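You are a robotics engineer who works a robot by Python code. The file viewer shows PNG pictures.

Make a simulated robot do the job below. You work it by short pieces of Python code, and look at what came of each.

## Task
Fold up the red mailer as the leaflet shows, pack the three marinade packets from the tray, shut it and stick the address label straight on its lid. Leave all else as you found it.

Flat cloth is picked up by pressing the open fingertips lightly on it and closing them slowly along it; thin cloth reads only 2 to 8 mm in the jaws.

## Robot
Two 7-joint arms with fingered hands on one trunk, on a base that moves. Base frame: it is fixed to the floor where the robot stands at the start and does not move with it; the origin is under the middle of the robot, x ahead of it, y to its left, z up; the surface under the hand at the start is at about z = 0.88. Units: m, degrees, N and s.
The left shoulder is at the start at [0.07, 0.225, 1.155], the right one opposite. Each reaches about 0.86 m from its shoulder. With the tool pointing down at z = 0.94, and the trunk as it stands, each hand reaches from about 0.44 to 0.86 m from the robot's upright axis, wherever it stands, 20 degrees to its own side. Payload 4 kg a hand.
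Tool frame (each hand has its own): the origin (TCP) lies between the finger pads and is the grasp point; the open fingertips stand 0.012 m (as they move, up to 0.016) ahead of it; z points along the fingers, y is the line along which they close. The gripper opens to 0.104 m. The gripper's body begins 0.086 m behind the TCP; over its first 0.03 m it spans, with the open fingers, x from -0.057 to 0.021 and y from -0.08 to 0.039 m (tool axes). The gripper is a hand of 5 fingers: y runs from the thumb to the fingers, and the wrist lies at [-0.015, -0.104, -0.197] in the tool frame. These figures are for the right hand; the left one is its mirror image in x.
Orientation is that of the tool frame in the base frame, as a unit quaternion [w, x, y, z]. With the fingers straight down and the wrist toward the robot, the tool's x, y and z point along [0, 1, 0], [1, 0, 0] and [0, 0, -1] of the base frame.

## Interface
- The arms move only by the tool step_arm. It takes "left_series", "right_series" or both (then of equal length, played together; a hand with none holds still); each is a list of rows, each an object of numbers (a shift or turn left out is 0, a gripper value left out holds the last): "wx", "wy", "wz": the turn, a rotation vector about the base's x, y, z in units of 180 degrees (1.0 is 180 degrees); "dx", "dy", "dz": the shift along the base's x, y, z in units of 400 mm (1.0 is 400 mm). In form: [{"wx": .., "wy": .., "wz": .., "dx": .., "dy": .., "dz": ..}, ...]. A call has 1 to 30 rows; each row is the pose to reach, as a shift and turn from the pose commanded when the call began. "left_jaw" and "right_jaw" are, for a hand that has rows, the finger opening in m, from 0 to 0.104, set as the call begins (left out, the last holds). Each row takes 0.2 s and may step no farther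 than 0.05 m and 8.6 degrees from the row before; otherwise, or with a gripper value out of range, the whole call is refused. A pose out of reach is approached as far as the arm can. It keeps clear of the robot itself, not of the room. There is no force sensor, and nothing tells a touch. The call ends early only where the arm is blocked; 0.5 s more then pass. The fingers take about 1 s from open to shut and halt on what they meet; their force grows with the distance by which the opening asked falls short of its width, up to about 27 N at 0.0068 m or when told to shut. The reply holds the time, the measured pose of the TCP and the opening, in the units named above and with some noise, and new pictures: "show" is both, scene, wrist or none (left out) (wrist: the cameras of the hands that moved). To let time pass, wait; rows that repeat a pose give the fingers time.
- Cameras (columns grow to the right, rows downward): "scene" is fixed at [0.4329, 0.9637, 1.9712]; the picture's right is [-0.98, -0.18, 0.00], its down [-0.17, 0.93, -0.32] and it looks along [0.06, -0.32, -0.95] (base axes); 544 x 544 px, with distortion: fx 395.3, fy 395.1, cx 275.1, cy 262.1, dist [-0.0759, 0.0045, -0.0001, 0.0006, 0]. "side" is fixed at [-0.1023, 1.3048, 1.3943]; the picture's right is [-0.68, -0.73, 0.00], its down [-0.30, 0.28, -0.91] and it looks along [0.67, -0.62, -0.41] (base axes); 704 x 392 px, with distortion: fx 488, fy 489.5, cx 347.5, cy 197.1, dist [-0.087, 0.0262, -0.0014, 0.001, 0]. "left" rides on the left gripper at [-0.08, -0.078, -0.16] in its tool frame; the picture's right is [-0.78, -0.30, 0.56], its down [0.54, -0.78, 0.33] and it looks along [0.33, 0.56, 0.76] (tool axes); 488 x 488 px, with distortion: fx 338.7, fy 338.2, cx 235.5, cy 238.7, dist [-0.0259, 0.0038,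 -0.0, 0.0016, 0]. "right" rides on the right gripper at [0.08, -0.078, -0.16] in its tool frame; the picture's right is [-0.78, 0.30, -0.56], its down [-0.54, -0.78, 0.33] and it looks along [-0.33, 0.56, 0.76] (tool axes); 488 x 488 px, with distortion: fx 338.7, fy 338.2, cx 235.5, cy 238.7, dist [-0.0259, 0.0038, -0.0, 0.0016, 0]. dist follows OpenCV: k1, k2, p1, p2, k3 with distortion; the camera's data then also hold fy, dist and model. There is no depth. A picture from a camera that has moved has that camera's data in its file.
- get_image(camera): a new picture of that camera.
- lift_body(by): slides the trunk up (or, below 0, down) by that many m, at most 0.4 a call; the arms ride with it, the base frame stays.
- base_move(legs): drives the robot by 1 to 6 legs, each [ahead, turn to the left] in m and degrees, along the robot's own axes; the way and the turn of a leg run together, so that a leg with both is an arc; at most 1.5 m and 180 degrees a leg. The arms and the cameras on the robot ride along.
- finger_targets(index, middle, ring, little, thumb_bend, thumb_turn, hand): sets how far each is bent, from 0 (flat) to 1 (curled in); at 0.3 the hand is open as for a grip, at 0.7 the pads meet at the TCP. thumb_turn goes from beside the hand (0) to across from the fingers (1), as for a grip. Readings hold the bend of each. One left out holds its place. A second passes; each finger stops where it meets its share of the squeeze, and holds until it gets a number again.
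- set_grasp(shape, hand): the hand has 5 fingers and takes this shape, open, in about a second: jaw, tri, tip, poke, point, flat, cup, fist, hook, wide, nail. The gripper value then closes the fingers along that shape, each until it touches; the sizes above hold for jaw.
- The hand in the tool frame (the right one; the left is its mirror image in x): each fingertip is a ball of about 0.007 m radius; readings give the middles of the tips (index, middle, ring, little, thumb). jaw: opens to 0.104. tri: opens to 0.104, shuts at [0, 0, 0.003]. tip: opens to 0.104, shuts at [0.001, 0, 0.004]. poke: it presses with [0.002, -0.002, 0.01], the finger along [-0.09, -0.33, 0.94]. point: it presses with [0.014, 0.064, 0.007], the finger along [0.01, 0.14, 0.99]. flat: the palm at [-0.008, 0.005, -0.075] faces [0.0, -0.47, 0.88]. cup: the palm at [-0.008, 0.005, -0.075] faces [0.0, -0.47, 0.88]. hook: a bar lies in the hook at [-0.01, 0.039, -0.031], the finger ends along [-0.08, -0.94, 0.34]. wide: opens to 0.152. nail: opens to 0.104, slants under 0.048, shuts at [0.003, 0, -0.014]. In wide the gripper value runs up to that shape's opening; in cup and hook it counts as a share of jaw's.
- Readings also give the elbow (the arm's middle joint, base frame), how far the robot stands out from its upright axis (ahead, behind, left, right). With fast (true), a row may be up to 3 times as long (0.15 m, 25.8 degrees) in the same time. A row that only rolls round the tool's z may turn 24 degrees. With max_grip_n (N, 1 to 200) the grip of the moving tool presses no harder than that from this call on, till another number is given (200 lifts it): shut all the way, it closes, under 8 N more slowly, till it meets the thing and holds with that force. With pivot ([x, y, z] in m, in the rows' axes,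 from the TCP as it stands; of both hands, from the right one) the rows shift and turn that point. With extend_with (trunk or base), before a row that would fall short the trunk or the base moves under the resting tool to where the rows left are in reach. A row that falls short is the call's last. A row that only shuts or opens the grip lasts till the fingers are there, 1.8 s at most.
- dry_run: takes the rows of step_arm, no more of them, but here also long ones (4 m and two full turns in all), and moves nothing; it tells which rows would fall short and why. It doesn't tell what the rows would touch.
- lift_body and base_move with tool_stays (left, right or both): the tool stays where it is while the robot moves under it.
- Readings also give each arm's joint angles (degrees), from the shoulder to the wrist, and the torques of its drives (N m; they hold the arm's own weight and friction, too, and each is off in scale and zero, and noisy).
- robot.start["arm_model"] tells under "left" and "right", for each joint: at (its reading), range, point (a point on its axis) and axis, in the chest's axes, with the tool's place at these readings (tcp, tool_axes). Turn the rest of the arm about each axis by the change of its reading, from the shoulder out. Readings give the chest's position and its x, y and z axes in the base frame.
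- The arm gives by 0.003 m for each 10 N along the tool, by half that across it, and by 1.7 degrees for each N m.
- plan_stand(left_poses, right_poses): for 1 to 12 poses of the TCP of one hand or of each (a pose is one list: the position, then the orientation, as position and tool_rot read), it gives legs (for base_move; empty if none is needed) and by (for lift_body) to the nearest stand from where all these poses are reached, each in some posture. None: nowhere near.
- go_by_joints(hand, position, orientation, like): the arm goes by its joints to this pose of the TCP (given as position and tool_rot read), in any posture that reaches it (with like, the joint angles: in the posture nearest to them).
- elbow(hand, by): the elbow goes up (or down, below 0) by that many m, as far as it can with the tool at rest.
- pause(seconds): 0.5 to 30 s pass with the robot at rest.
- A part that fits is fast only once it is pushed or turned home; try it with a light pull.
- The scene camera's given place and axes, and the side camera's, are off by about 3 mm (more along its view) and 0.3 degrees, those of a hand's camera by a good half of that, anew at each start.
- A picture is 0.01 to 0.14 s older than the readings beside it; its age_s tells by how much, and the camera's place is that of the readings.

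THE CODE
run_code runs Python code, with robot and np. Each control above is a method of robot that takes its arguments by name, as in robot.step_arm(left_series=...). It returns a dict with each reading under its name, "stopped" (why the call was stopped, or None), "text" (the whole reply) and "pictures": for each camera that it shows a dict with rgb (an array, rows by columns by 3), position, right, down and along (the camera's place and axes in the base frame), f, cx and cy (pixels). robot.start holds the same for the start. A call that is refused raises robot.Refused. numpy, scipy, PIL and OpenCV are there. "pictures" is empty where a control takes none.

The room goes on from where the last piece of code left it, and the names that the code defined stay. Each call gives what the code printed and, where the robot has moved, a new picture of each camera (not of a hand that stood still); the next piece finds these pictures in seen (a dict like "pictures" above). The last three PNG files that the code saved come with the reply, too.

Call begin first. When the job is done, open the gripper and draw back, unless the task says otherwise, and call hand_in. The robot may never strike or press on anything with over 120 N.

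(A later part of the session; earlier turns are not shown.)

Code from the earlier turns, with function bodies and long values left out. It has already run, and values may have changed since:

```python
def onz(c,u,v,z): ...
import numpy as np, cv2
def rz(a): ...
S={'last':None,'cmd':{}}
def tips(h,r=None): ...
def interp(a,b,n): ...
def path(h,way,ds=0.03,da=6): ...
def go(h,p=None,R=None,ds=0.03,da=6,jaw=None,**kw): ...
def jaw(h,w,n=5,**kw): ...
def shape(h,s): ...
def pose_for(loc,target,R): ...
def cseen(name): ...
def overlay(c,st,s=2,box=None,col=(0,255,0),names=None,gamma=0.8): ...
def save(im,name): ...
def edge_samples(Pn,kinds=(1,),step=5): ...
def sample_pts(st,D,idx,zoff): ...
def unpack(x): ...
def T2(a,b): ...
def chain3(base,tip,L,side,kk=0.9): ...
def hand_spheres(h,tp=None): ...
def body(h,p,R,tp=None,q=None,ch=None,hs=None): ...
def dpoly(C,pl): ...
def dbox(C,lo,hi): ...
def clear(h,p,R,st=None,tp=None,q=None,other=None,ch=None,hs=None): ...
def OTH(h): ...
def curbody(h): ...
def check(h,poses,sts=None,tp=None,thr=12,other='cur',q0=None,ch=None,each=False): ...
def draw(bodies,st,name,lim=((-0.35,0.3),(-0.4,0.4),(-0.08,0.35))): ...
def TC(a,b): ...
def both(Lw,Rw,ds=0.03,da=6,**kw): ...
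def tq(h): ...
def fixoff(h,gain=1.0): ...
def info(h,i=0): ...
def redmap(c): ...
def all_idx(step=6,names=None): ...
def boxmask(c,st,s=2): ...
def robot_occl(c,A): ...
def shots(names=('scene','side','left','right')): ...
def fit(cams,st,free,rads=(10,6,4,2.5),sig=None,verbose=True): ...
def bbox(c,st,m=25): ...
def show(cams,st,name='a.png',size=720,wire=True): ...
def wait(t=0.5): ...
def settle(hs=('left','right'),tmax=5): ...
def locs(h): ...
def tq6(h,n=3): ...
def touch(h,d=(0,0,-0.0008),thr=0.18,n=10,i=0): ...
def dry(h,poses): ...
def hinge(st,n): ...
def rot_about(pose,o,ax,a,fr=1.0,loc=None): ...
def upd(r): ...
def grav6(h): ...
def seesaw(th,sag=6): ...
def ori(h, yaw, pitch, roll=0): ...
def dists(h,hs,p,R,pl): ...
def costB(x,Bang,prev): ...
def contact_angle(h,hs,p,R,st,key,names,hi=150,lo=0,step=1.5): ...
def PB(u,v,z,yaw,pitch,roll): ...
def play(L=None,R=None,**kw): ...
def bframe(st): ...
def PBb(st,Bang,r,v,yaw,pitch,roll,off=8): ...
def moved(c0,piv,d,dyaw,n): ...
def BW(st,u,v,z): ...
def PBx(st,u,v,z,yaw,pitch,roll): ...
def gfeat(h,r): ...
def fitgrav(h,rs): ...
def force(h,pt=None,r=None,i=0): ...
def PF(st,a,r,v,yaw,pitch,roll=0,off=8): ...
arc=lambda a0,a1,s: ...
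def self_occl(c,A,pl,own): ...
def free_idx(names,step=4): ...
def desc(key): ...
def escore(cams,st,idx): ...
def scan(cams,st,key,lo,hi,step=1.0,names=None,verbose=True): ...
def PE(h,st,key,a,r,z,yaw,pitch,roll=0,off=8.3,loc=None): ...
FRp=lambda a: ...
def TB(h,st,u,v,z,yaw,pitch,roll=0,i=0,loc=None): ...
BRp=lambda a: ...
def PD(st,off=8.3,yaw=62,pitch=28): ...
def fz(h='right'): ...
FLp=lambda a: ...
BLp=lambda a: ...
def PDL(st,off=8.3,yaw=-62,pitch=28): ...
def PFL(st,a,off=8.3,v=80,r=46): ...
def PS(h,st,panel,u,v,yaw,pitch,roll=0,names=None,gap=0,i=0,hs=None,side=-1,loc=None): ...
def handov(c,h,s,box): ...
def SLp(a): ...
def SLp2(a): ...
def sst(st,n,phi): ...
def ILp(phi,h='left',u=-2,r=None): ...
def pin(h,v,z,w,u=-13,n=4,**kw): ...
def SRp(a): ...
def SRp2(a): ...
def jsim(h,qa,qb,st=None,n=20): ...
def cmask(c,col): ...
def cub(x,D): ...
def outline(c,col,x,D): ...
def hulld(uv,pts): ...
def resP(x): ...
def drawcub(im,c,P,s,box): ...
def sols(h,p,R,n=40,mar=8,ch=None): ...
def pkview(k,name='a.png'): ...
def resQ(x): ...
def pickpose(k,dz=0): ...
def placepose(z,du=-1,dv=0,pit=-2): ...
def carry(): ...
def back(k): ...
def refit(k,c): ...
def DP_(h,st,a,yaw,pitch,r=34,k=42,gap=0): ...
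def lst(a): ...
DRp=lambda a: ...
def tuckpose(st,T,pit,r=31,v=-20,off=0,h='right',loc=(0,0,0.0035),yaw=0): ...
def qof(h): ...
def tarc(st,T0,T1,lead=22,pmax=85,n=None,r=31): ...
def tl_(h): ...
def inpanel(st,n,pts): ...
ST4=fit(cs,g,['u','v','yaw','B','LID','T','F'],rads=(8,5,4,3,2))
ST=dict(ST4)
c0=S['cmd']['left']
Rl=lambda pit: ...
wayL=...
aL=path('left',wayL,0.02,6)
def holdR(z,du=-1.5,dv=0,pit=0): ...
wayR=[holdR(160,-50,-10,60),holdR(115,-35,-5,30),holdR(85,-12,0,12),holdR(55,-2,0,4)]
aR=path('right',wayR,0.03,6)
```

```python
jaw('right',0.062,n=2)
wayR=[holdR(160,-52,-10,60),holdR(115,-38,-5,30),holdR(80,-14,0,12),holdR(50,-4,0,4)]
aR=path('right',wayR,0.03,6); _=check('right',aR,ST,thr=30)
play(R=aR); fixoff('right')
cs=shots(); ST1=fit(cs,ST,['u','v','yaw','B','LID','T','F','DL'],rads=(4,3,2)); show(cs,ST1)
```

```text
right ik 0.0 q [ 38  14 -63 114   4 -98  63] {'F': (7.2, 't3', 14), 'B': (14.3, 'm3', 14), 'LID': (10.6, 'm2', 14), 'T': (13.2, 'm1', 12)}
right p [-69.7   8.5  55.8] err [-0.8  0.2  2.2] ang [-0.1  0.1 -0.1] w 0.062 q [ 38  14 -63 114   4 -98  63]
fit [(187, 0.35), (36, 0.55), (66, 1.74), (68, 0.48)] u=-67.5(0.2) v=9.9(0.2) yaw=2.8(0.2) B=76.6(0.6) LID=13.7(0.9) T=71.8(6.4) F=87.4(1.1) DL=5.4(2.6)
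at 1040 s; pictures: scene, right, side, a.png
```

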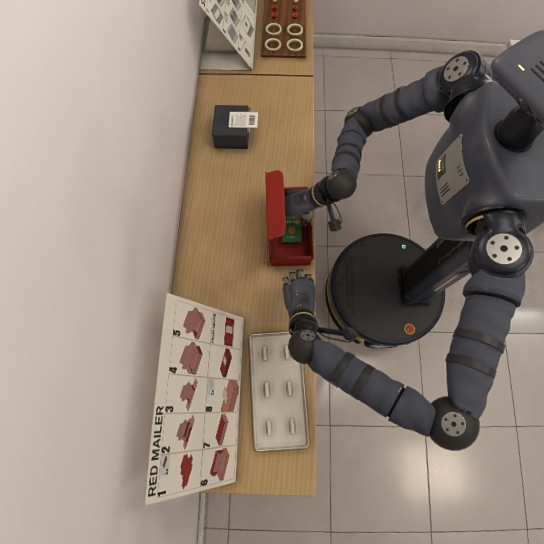

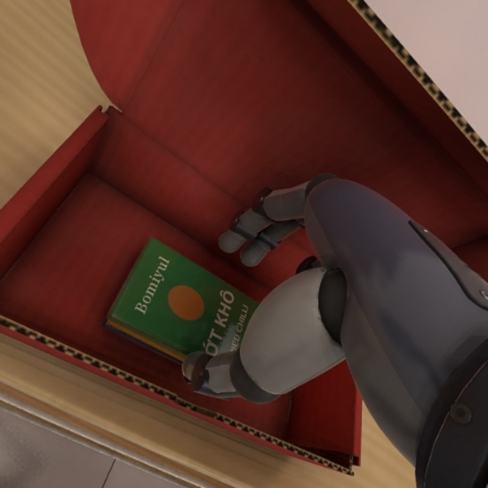

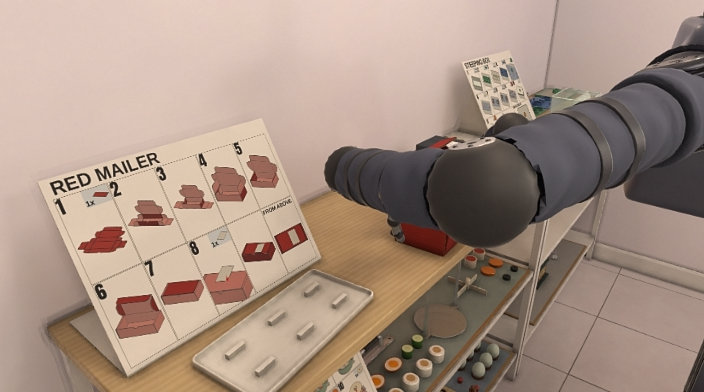

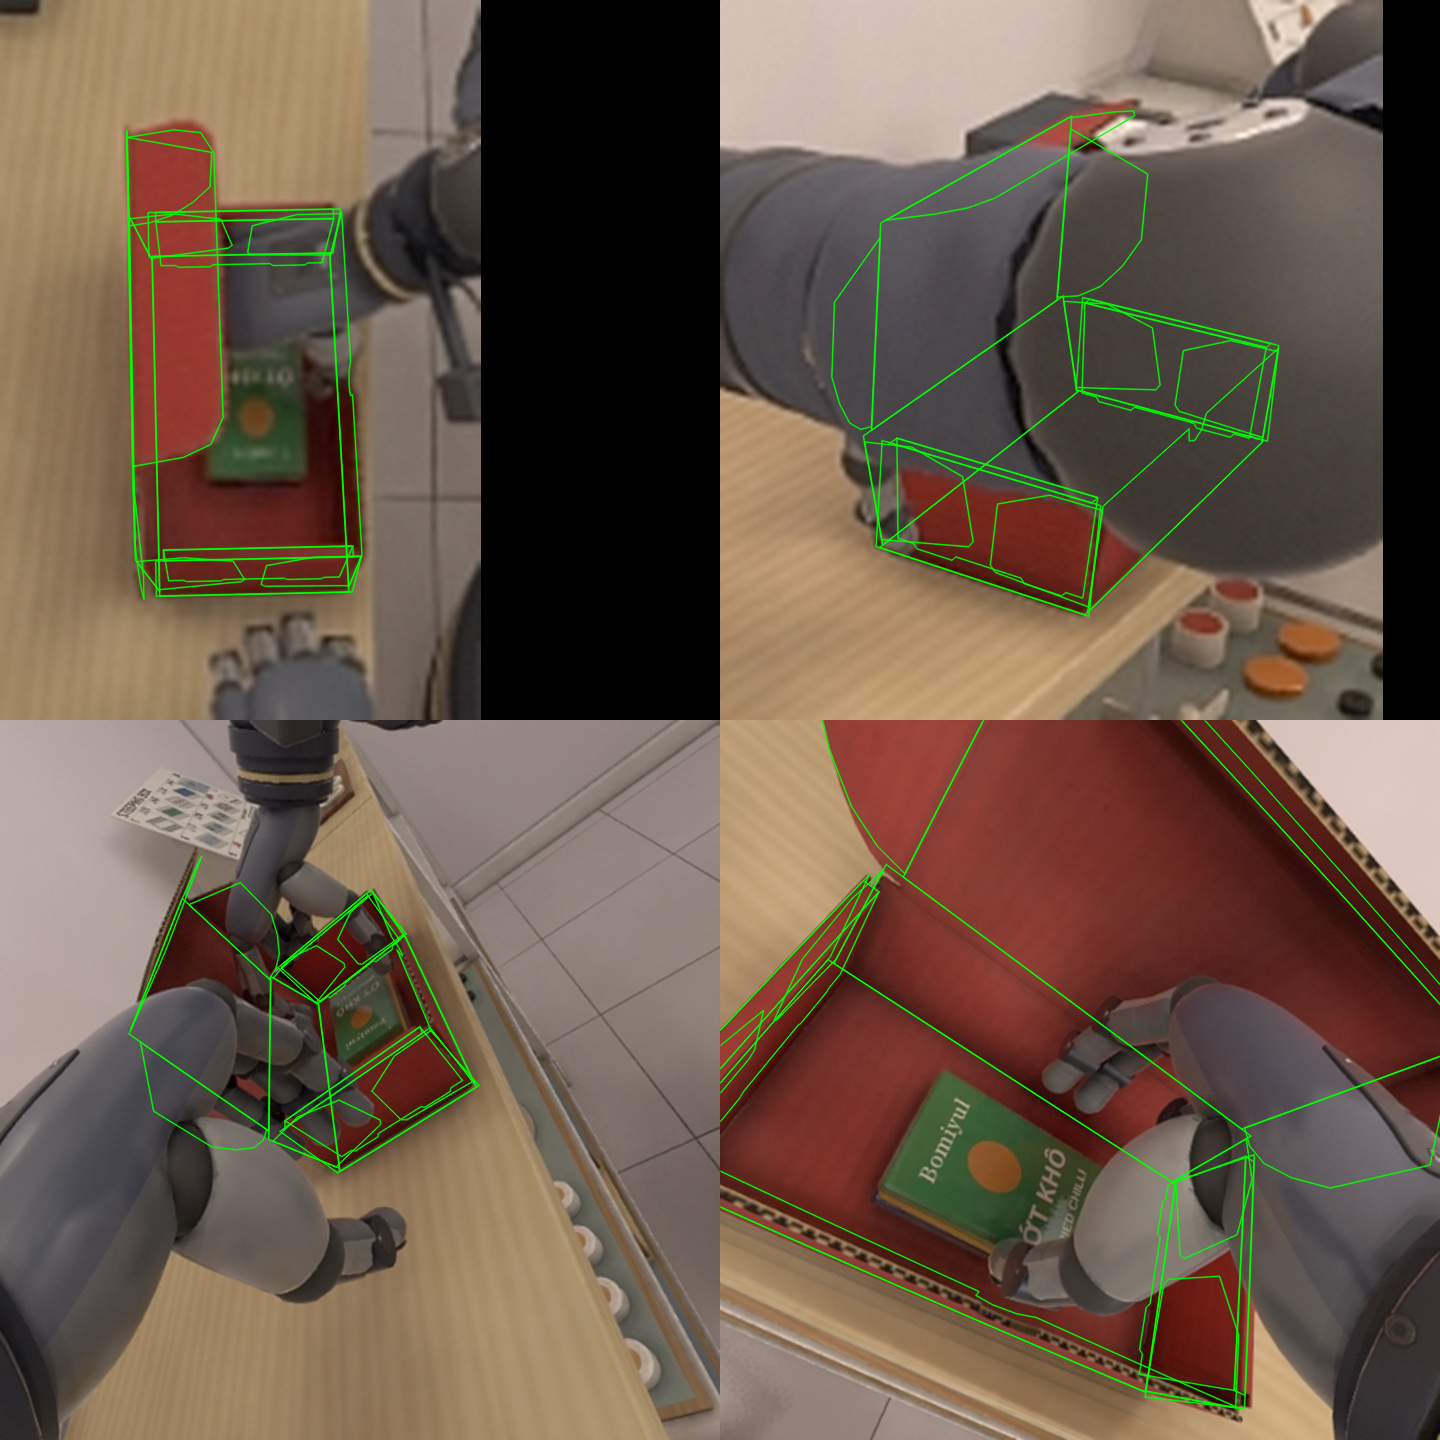

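```python
c=cs[3]; Rb,tb=bframe(ST)
for px in ((152,237),(110,316),(258,303),(183,355)):
    P=onz(c,px[0],px[1],0.029); print(px,np.round((np.array(P)-tb)@Rb*1000,1))
print(np.round((tips('right')-tb)@Rb*1000,1)[[0,1,4]])
save(overlay(c,ST,2,gamma=0.7),'a.png')
```

```text
Traceback (most recent call last):
  File "code182", line 2, in <module>
    c=cs[3]; Rb,tb=bframe(ST)
      ~~^^^
KeyError: 3
at 1040 s; pictures: none, as the robot has not moved
```

```python
c=cs['right']; Rb,tb=bframe(ST)
for px in ((152,237),(110,316),(258,303),(183,355)):
    P=onz(c,px[0],px[1],0.029); print(px,np.round((np.array(P)-tb)@Rb*1000,1))
print(np.round((tips('right')-tb)@Rb*1000,1)[[0,1,4]])
save(overlay(c,ST,2,gamma=0.7),'a.png')
```

```text
(152, 237) [19.3 48.  29. ]
(110, 316) [-36.4  48.   29. ]
(258, 303) [ 18.9 -40.   29. ]
(183, 355) [-37.5   1.   29. ]
[[ 32.8   8.9  54.6]
 [ 33.2  -9.   54.8]
 [-43.8  -0.1  50.2]]
at 1040 s; pictures: a.png
```

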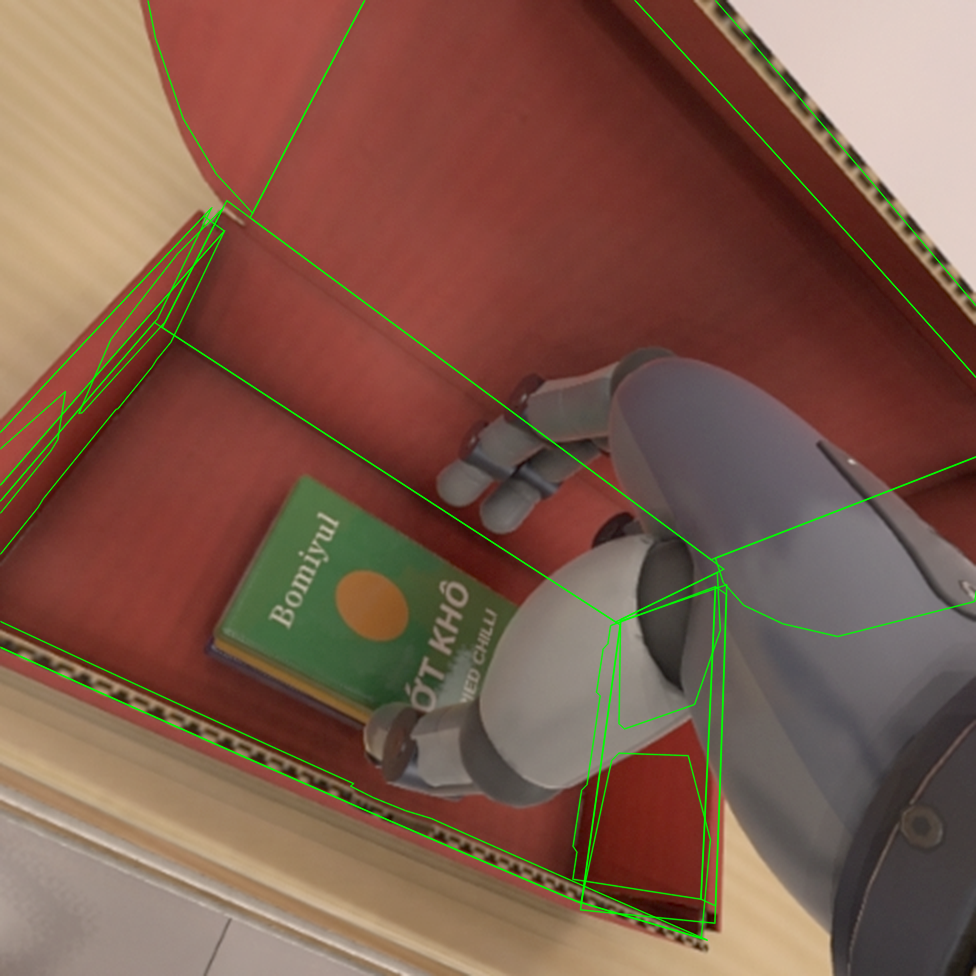

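```python
jaw('right',0.066,n=3); jaw('right',0.063,n=2)
ps=path('right',[holdR(42,-6.5,5,-1),holdR(28,-6.5,5,-1)],0.01,4); play(R=ps); print(fixoff('right')*1000); info('right')
go('right',*holdR(15,-6.5,5,-1),ds=0.005); info('right')
print(np.round((tips('right')-tb)@Rb*1000,1)[[0,1,4]])
```

```text
right p [-70.1  13.6  30.7] err [ 1.3  0.4 -0.9] ang [ 0.2 -0.1 -0.2] w 0.063 q [ 37  13 -63 109   8 -96  62]
[ 1.2854  0.4157 -0.8995]
right tip [-32.3  24.8  25.5] loc [ 9.4 38.3  4.6] err [0. 0. 0.] tq [11.56 -4.03  3.69  6.48 -1.1   0.21  0.24]
right p [-73.4  12.8  18.3] err [-2.1 -0.4 -0.3] ang [ 0.2 -0.1 -0.2] w 0.063 q [ 36  13 -64 108   7 -95  63]
right tip [-35.7  24.   13.1] loc [ 9.4 38.3  4.6] err [-2.1 -0.4 -0.3] tq [11.57 -4.17  3.3   6.55 -0.89  0.    0.24]
[[ 29.7  14.   13.1]
 [ 30.3  -3.9  13.9]
 [-46.6   3.9  15.4]]
at 1044 s; pictures: scene, right, side
```

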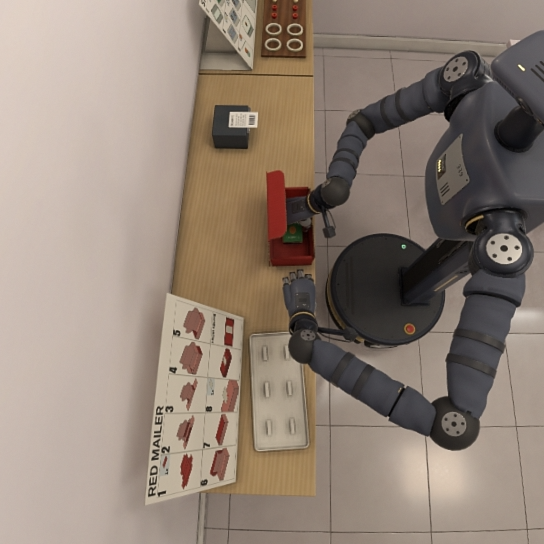

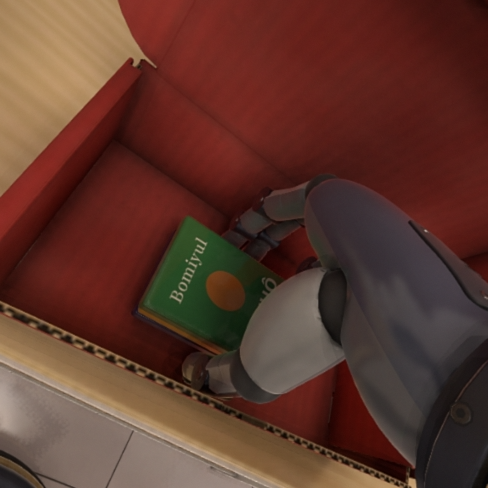

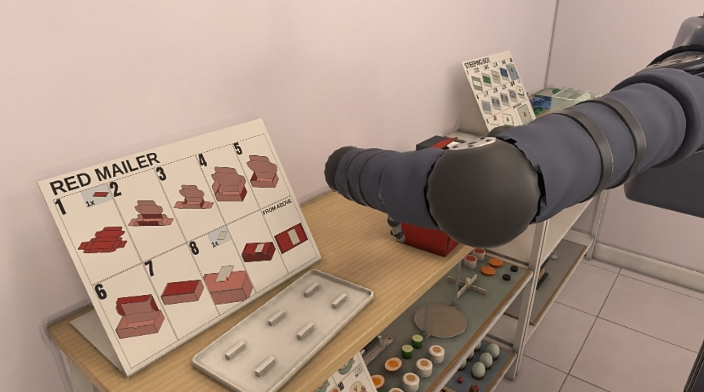

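```python
for z in (11,7,3.5):
    go('right',*holdR(z,-5,5,0.5),ds=0.004,quiet=True); info('right')
print(np.round((tips('right')-tb)@Rb*1000,1)[[0,1,4]])
shape('left','point')
cs=shots(); ST1=fit(cs,dict(ST,u=-68),['u','v','yaw','B','LID','F','DL'],rads=(5,4,3,2)); show(cs,ST1)
```

```text
right tip [-31.9  23.6  10.9] loc [ 9.4 38.3  4.6] err [ 0.2 -0.9  0.5] tq [11.05 -4.29  3.48  5.83 -1.02  0.12  0.29]
right tip [-31.9  23.9  10.8] loc [ 9.4 38.3  4.6] err [ 0.2 -0.6  4.4] tq [ 9.13 -3.47  2.22  4.47 -0.28 -0.1   0.11]
right tip [-31.8  24.1  10.7] loc [ 9.4 38.3  4.6] err [ 0.3 -0.4  7.7] tq [ 5.82 -2.22  0.39  2.48  0.21 -0.61  0.09]
[[ 33.6  13.9  10.7]
 [ 33.3  -4.4  11.5]
 [-43.9   3.5  11.5]]
fit [(195, 0.46), (53, 0.44), (77, 1.96), (65, 0.31)] u=-70.1(0.2) v=10.1(0.1) yaw=3.3(0.1) B=76.1(0.6) LID=14.0(0.9) F=89.3(2.2) DL=8.9(5.4)
at 1047 s; pictures: scene, right, left, side, a.png
```

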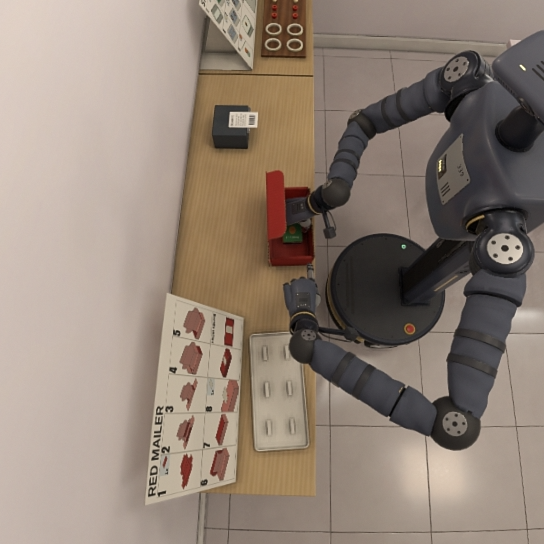

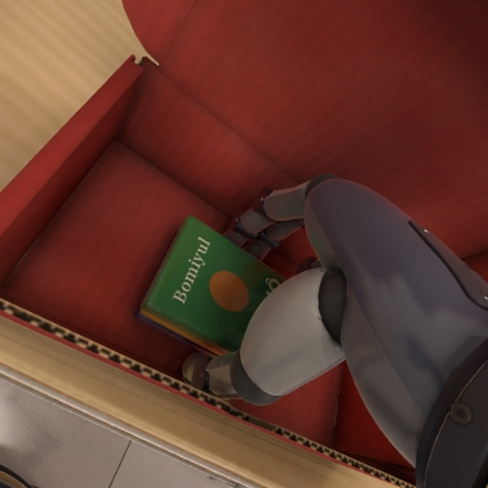

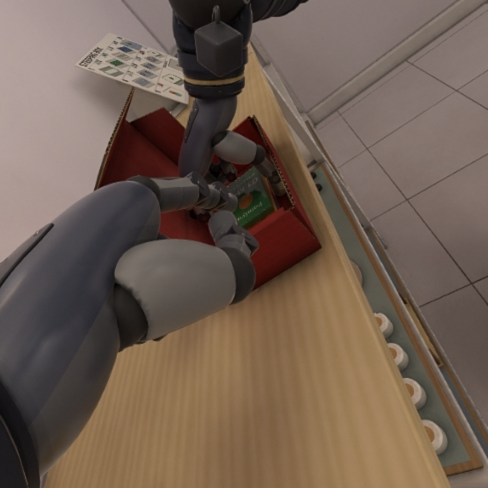

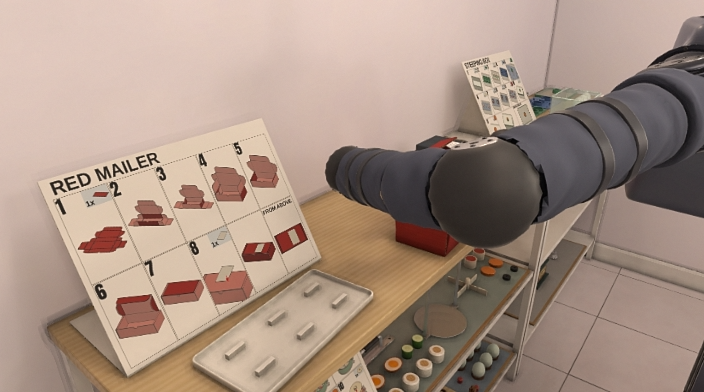

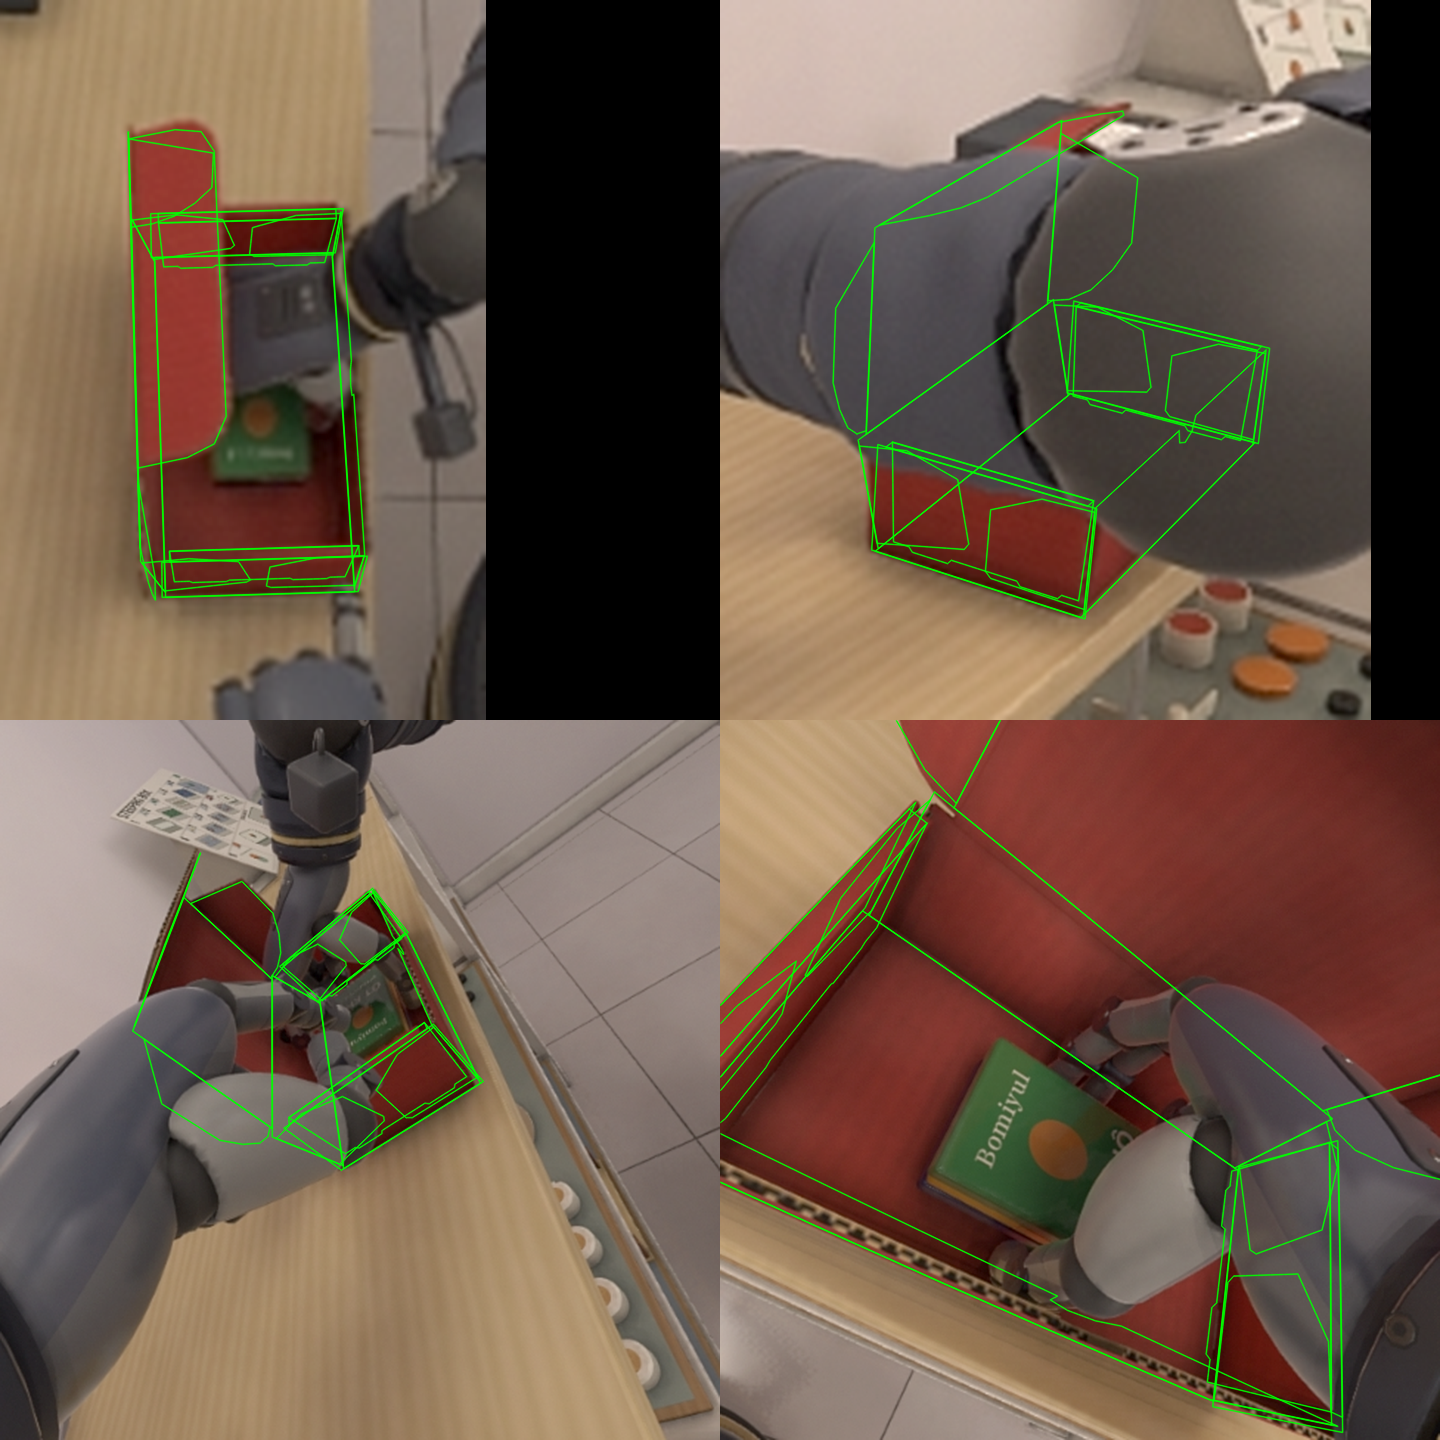

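```python
ST=dict(ST,u=-67.5,v=9.3,yaw=3.2,B=81,LID=8,F=84)
hsL=hand_spheres('left')
def yw(a): return float(np.interp(a,[0,115],[90,68]))
As=list(range(-15,116,5)); arc=[DP_('left',lst(a),a,yw(a),18) for a in As]
pre=(arc[0][0]+np.array([0.004,0.05,0.0]),arc[0][1])
c0=S['cmd']['left']
wayL=[(np.array([c0[0][0]+0.02,pre[0][1],c0[0][2]+0.005]),pre[1]),pre,arc[0]]
aL=path('left',wayL,0.025,6)
_=check('left',aL,ST,thr=40); dry('left',aL)
_=check('left',arc,[dict(lst(a),DL=max(a,2)) for a in As],thr=40); dry('left',aL[-1:]+arc)
print(np.round(pre[0]*1000),np.round(arc[0][0]*1000),np.round(arc[-1][0]*1000))
```

```text
left ik 0.0 q [ 72  51 -88  72 141 -61 -88] {'LID': (27.9, 'iT', 9), 'DL': (12.7, 'iT', 9)}
dry: every row is in reach
left fingertips at the last pose, as now bent (base frame): [[0.52, 0.63, 0.982], [0.526, 0.718, 1.011], [0.541, 0.725, 1.012], [0.553, 0.729, 1.017], [0.508, 0.668, 0.996]]
left ik 0.0002 q [  76   66 -100  109  120  -23  -53] {'LID': (26.2, 'iT', 26), 'BL': (34.6, 'iT', 19), 'SL': (32.1, 'iT', 18), 'PL': (32.1, 'iT', 18), 'IL': (33.1, 'iT', 20), 'DL': (-0.3, 'iT', 4)}
dry: every row is in reach
left fingertips at the last pose, as now bent (base frame): [[0.474, 0.583, 0.983], [0.447, 0.667, 1.012], [0.458, 0.678, 1.013], [0.468, 0.687, 1.018], [0.45, 0.613, 0.996]]
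[ 26. 259.  81.] [ 22. 209.  81.] [-54. 169.  82.]
at 1047 s; pictures: scene, side
```

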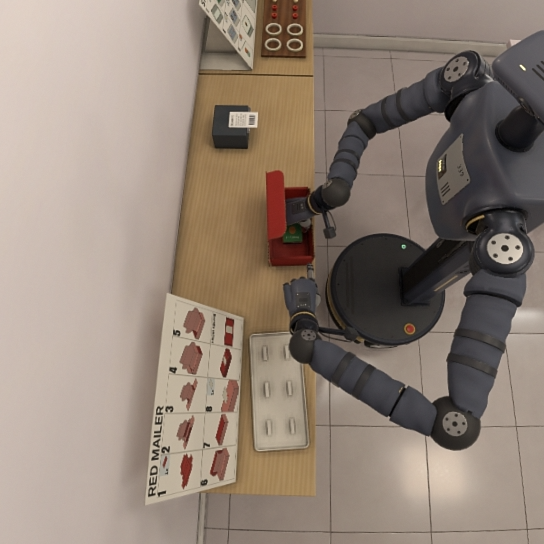

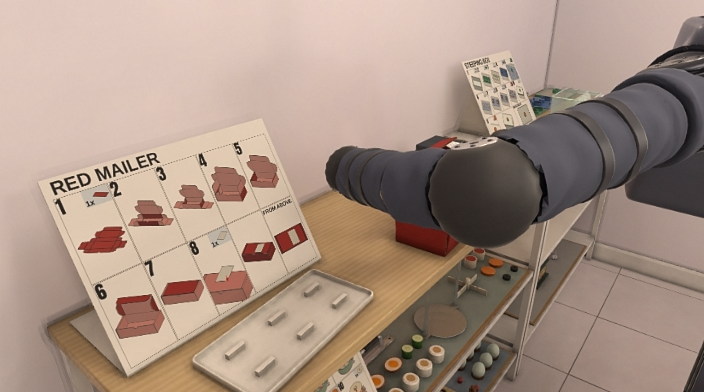

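```python
r_=check('left',aL+arc,ST,thr=0); print({k:r_[1][k] for k in ('leaf','tray','other','T')})
if r_[1]['leaf'][0]>35:
    play(L=aL); print(fixoff('left')*1000); info('left')
    cs=shots(); show(cs,ST)
```

```text
left ik 0.0002 q [  76   66 -101  109  121  -23  -53] {'DL': (-5.5, 'i2', 16)}
{'leaf': (46.2, 'l3', 6), 'tray': (107.0, 't2', 6), 'other': (64.9, 'iT/palm', 36), 'T': (41.3, 'i1', 36)}
left p [ 18.3 211.   80.4] err [-3.4  1.6 -1.1] ang [ 0.1 -0.3 -0.1] w 0.0958 q [ 71  51 -87  72 140 -61 -88]
[-3.3581  1.5501 -1.083 ]
left tip [  7.5 152.   99.3] loc [-13.9  61.4  -0.1] err [0. 0. 0.] tq [18.88  3.53  4.08  0.39  1.3   0.07 -0.13]
at 1050 s; pictures: scene, left, side, a.png
```

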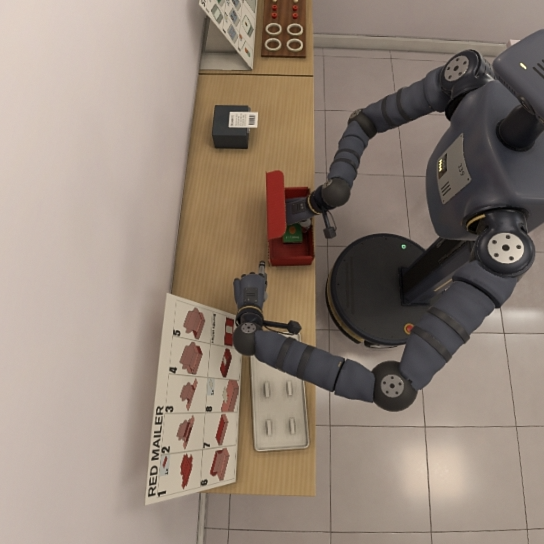

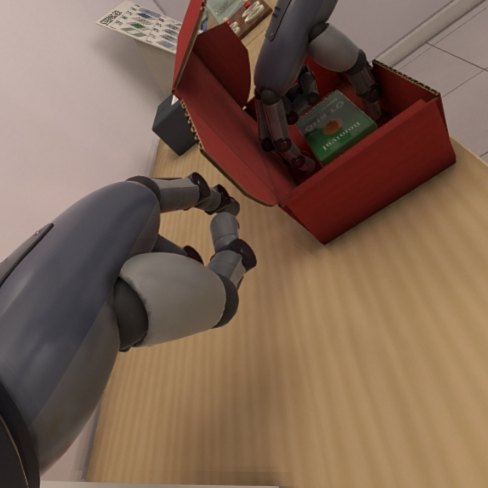

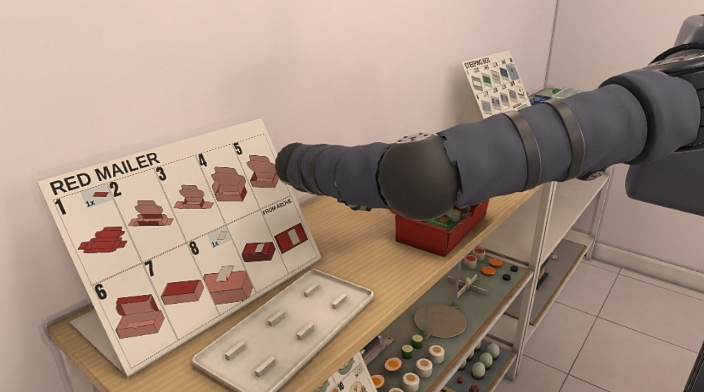

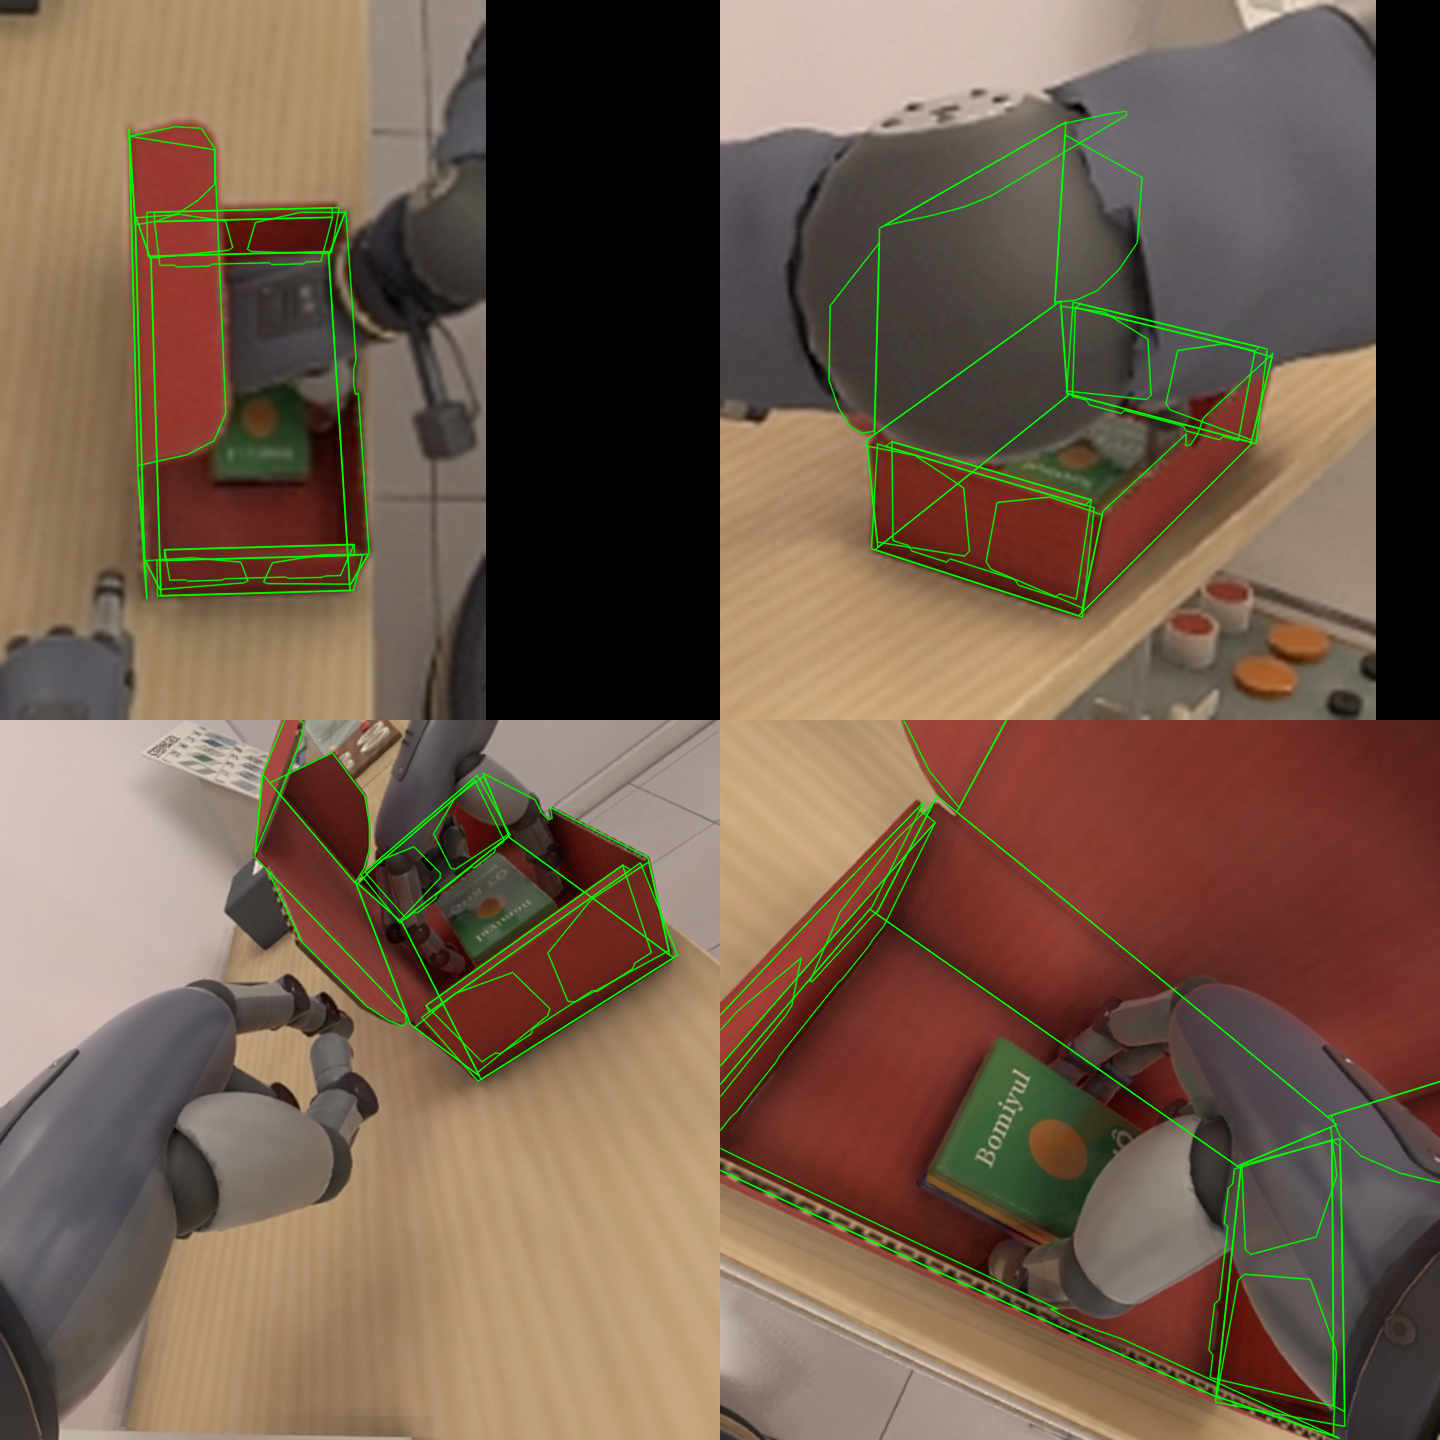

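```python
play(L=arc[1:As.index(65)+1]); info('left'); info('right')
cs=shots(); ST1=fit(cs,dict(lst(65),DL=55),['u','v','yaw','B','LID','DL'],rads=(6,4,3,2)); show(cs,ST1)
```

```text
left p [-45.4 197.8  78.8] err [ 1.9 -0.7 -0.3] ang [ 0.  -0.   0.2] w 0.0 q [ 70  65 -91  99 134 -38 -73]
left tip [-43.  136.6  99.1] loc [-14.5  62.9  -0.9] err [ 1.9 -0.7 -0.3] tq [14.2   3.2   4.1   1.63  1.19 -0.07 -0.14]
right tip [-32.1  24.2  10.6] loc [ 9.4 38.3  4.6] err [ 0.1 -0.5  7.8] tq [ 6.33 -1.93 -0.09  3.06  0.2  -0.39  0.19]
fit [(152, 0.93), (42, 1.22), (70, 0.35), (56, 0.43)] u=-65.6(0.2) v=8.8(0.1) yaw=3.5(0.1) B=83.6(0.8) LID=11.2(1.2) DL=35.5(6.9)
at 1054 s; pictures: scene, left, side, a.png
```

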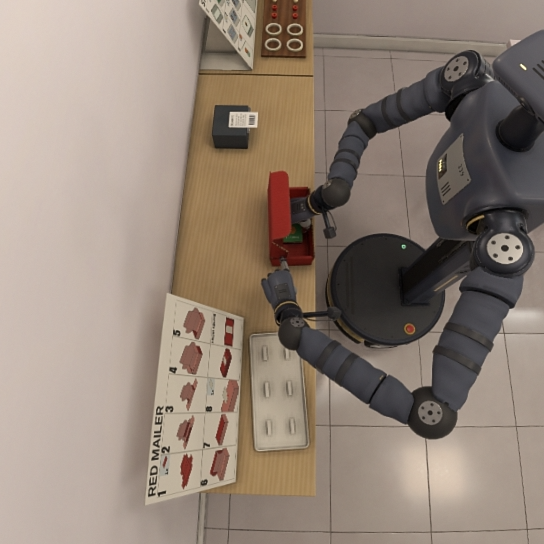

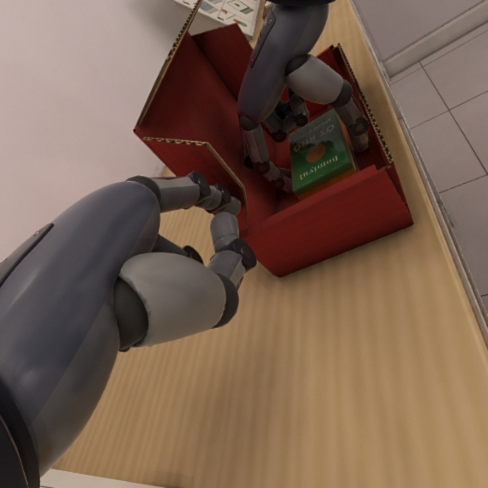

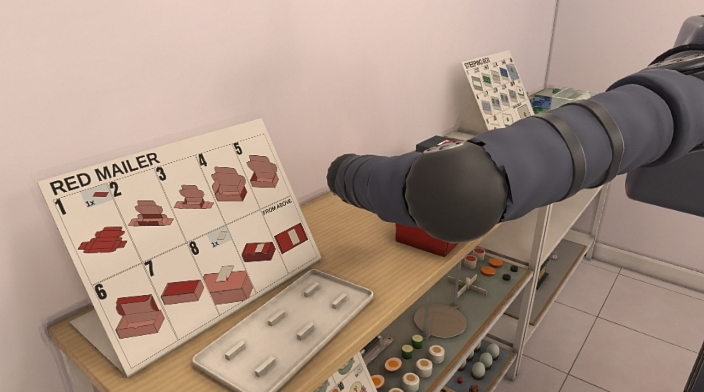

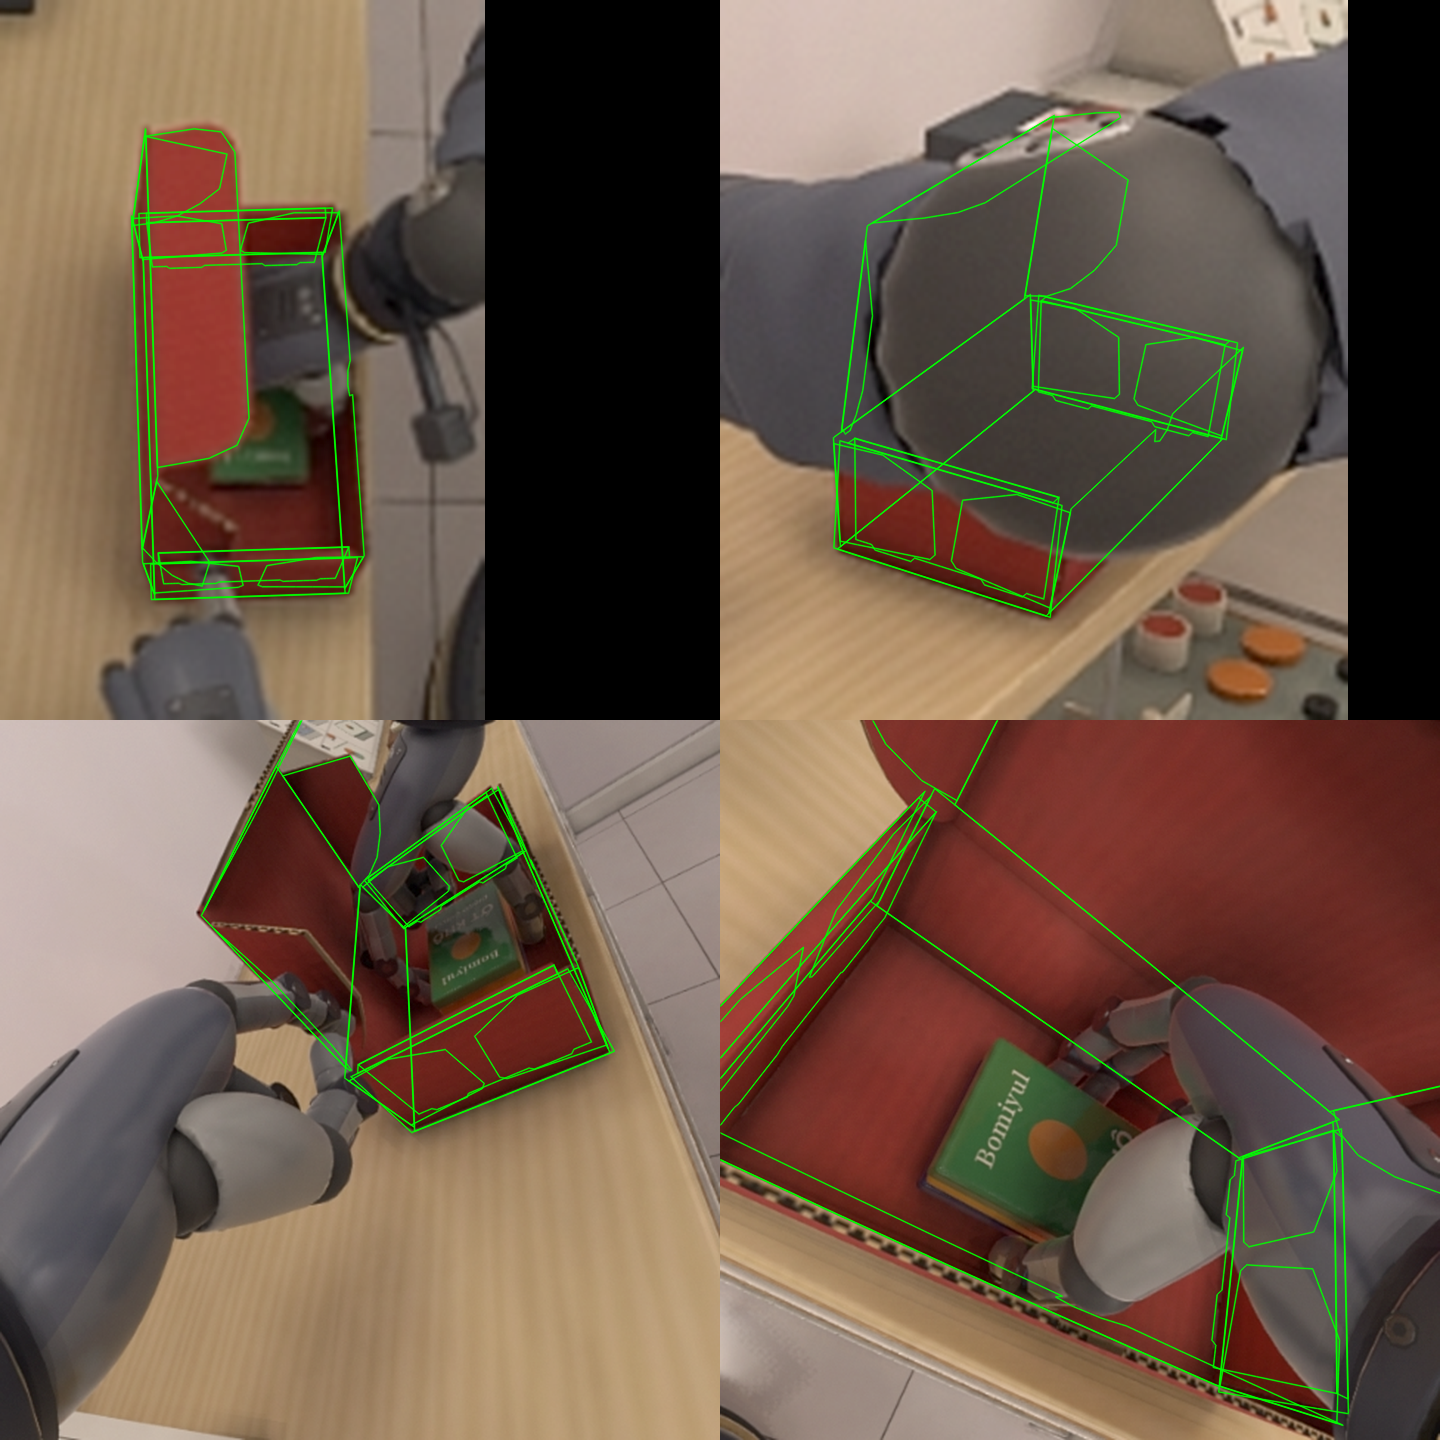

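```python
print(scan(cs,dict(ST1,DL=60),'DL',40,90))
play(L=arc[As.index(65)+1:]); info('left')
cs=shots(); ST1=fit(cs,dict(ST,DL=110),['u','v','yaw','B','LID'],rads=(4,3,2)); a=scan(cs,ST1,'DL',85,130); print(a); show(cs,ST1)
```

```text
scan DL 64.0 peak 4.0 med 0.8 [(65.0, 1.6), (40.0, 0.0), (64.0, 3.0), (55.0, 0.1)]
{'F': 84, 'B': 83.59263305270576, 'LID': 11.183007825428444, 'T': 68.87900583770815, 'FL': 90, 'FR': 90, 'BL': 90, 'BR': 90, 'SL': 91.5, 'SR': 91.5, 'PL': 89, 'PR': 89, 'IL': 89, 'IR': 89, 'DL': 64.0, 'DR': 91.0, 'u': -65.61299453508356, 'v': 8.798917134247167, 'yaw': 3.45456719568615, 'z': 1.5, 'pitch': 0, 'roll': 0}
left p [-53.7 167.1  82.3] err [ 0.6 -1.4  0.1] ang [-0.4 -0.   0.1] w 0.0 q [ 74  66 -98 109 120 -23 -52]
left tip [-40.9 106.8 101.4] loc [-14.3  62.9   0.8] err [ 0.6 -1.4  0.1] tq [15.69  2.86  4.4   2.02  0.78  0.59 -0.06]
fit [(167, 0.54), (68, 0.83), (84, 0.34), (48, 0.4)] u=-66.3(0.2) v=9.4(0.1) yaw=3.5(0.1) B=82.8(0.8) LID=3.9(1.3)
scan DL 120.0 peak 3.0 med 0.6 [(113.0, 0.7), (85.0, 0.0), (121.0, 2.2), (120.0, 0.7)]
{'F': 84, 'B': 82.84349925722512, 'LID': 3.855819968623576, 'T': 68.87900583770815, 'FL': 90, 'FR': 90, 'BL': 90, 'BR': 90, 'SL': 91.5, 'SR': 91.5, 'PL': 89, 'PR': 89, 'IL': 89, 'IR': 89, 'DL': 120.0, 'DR': 91.0, 'u': -66.2895800325673, 'v': 9.437947642280925, 'yaw': 3.5027920201668783, 'z': 1.5, 'pitch': 0, 'roll': 0}
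at 1056 s; pictures: scene, right, left, side, a.png
```

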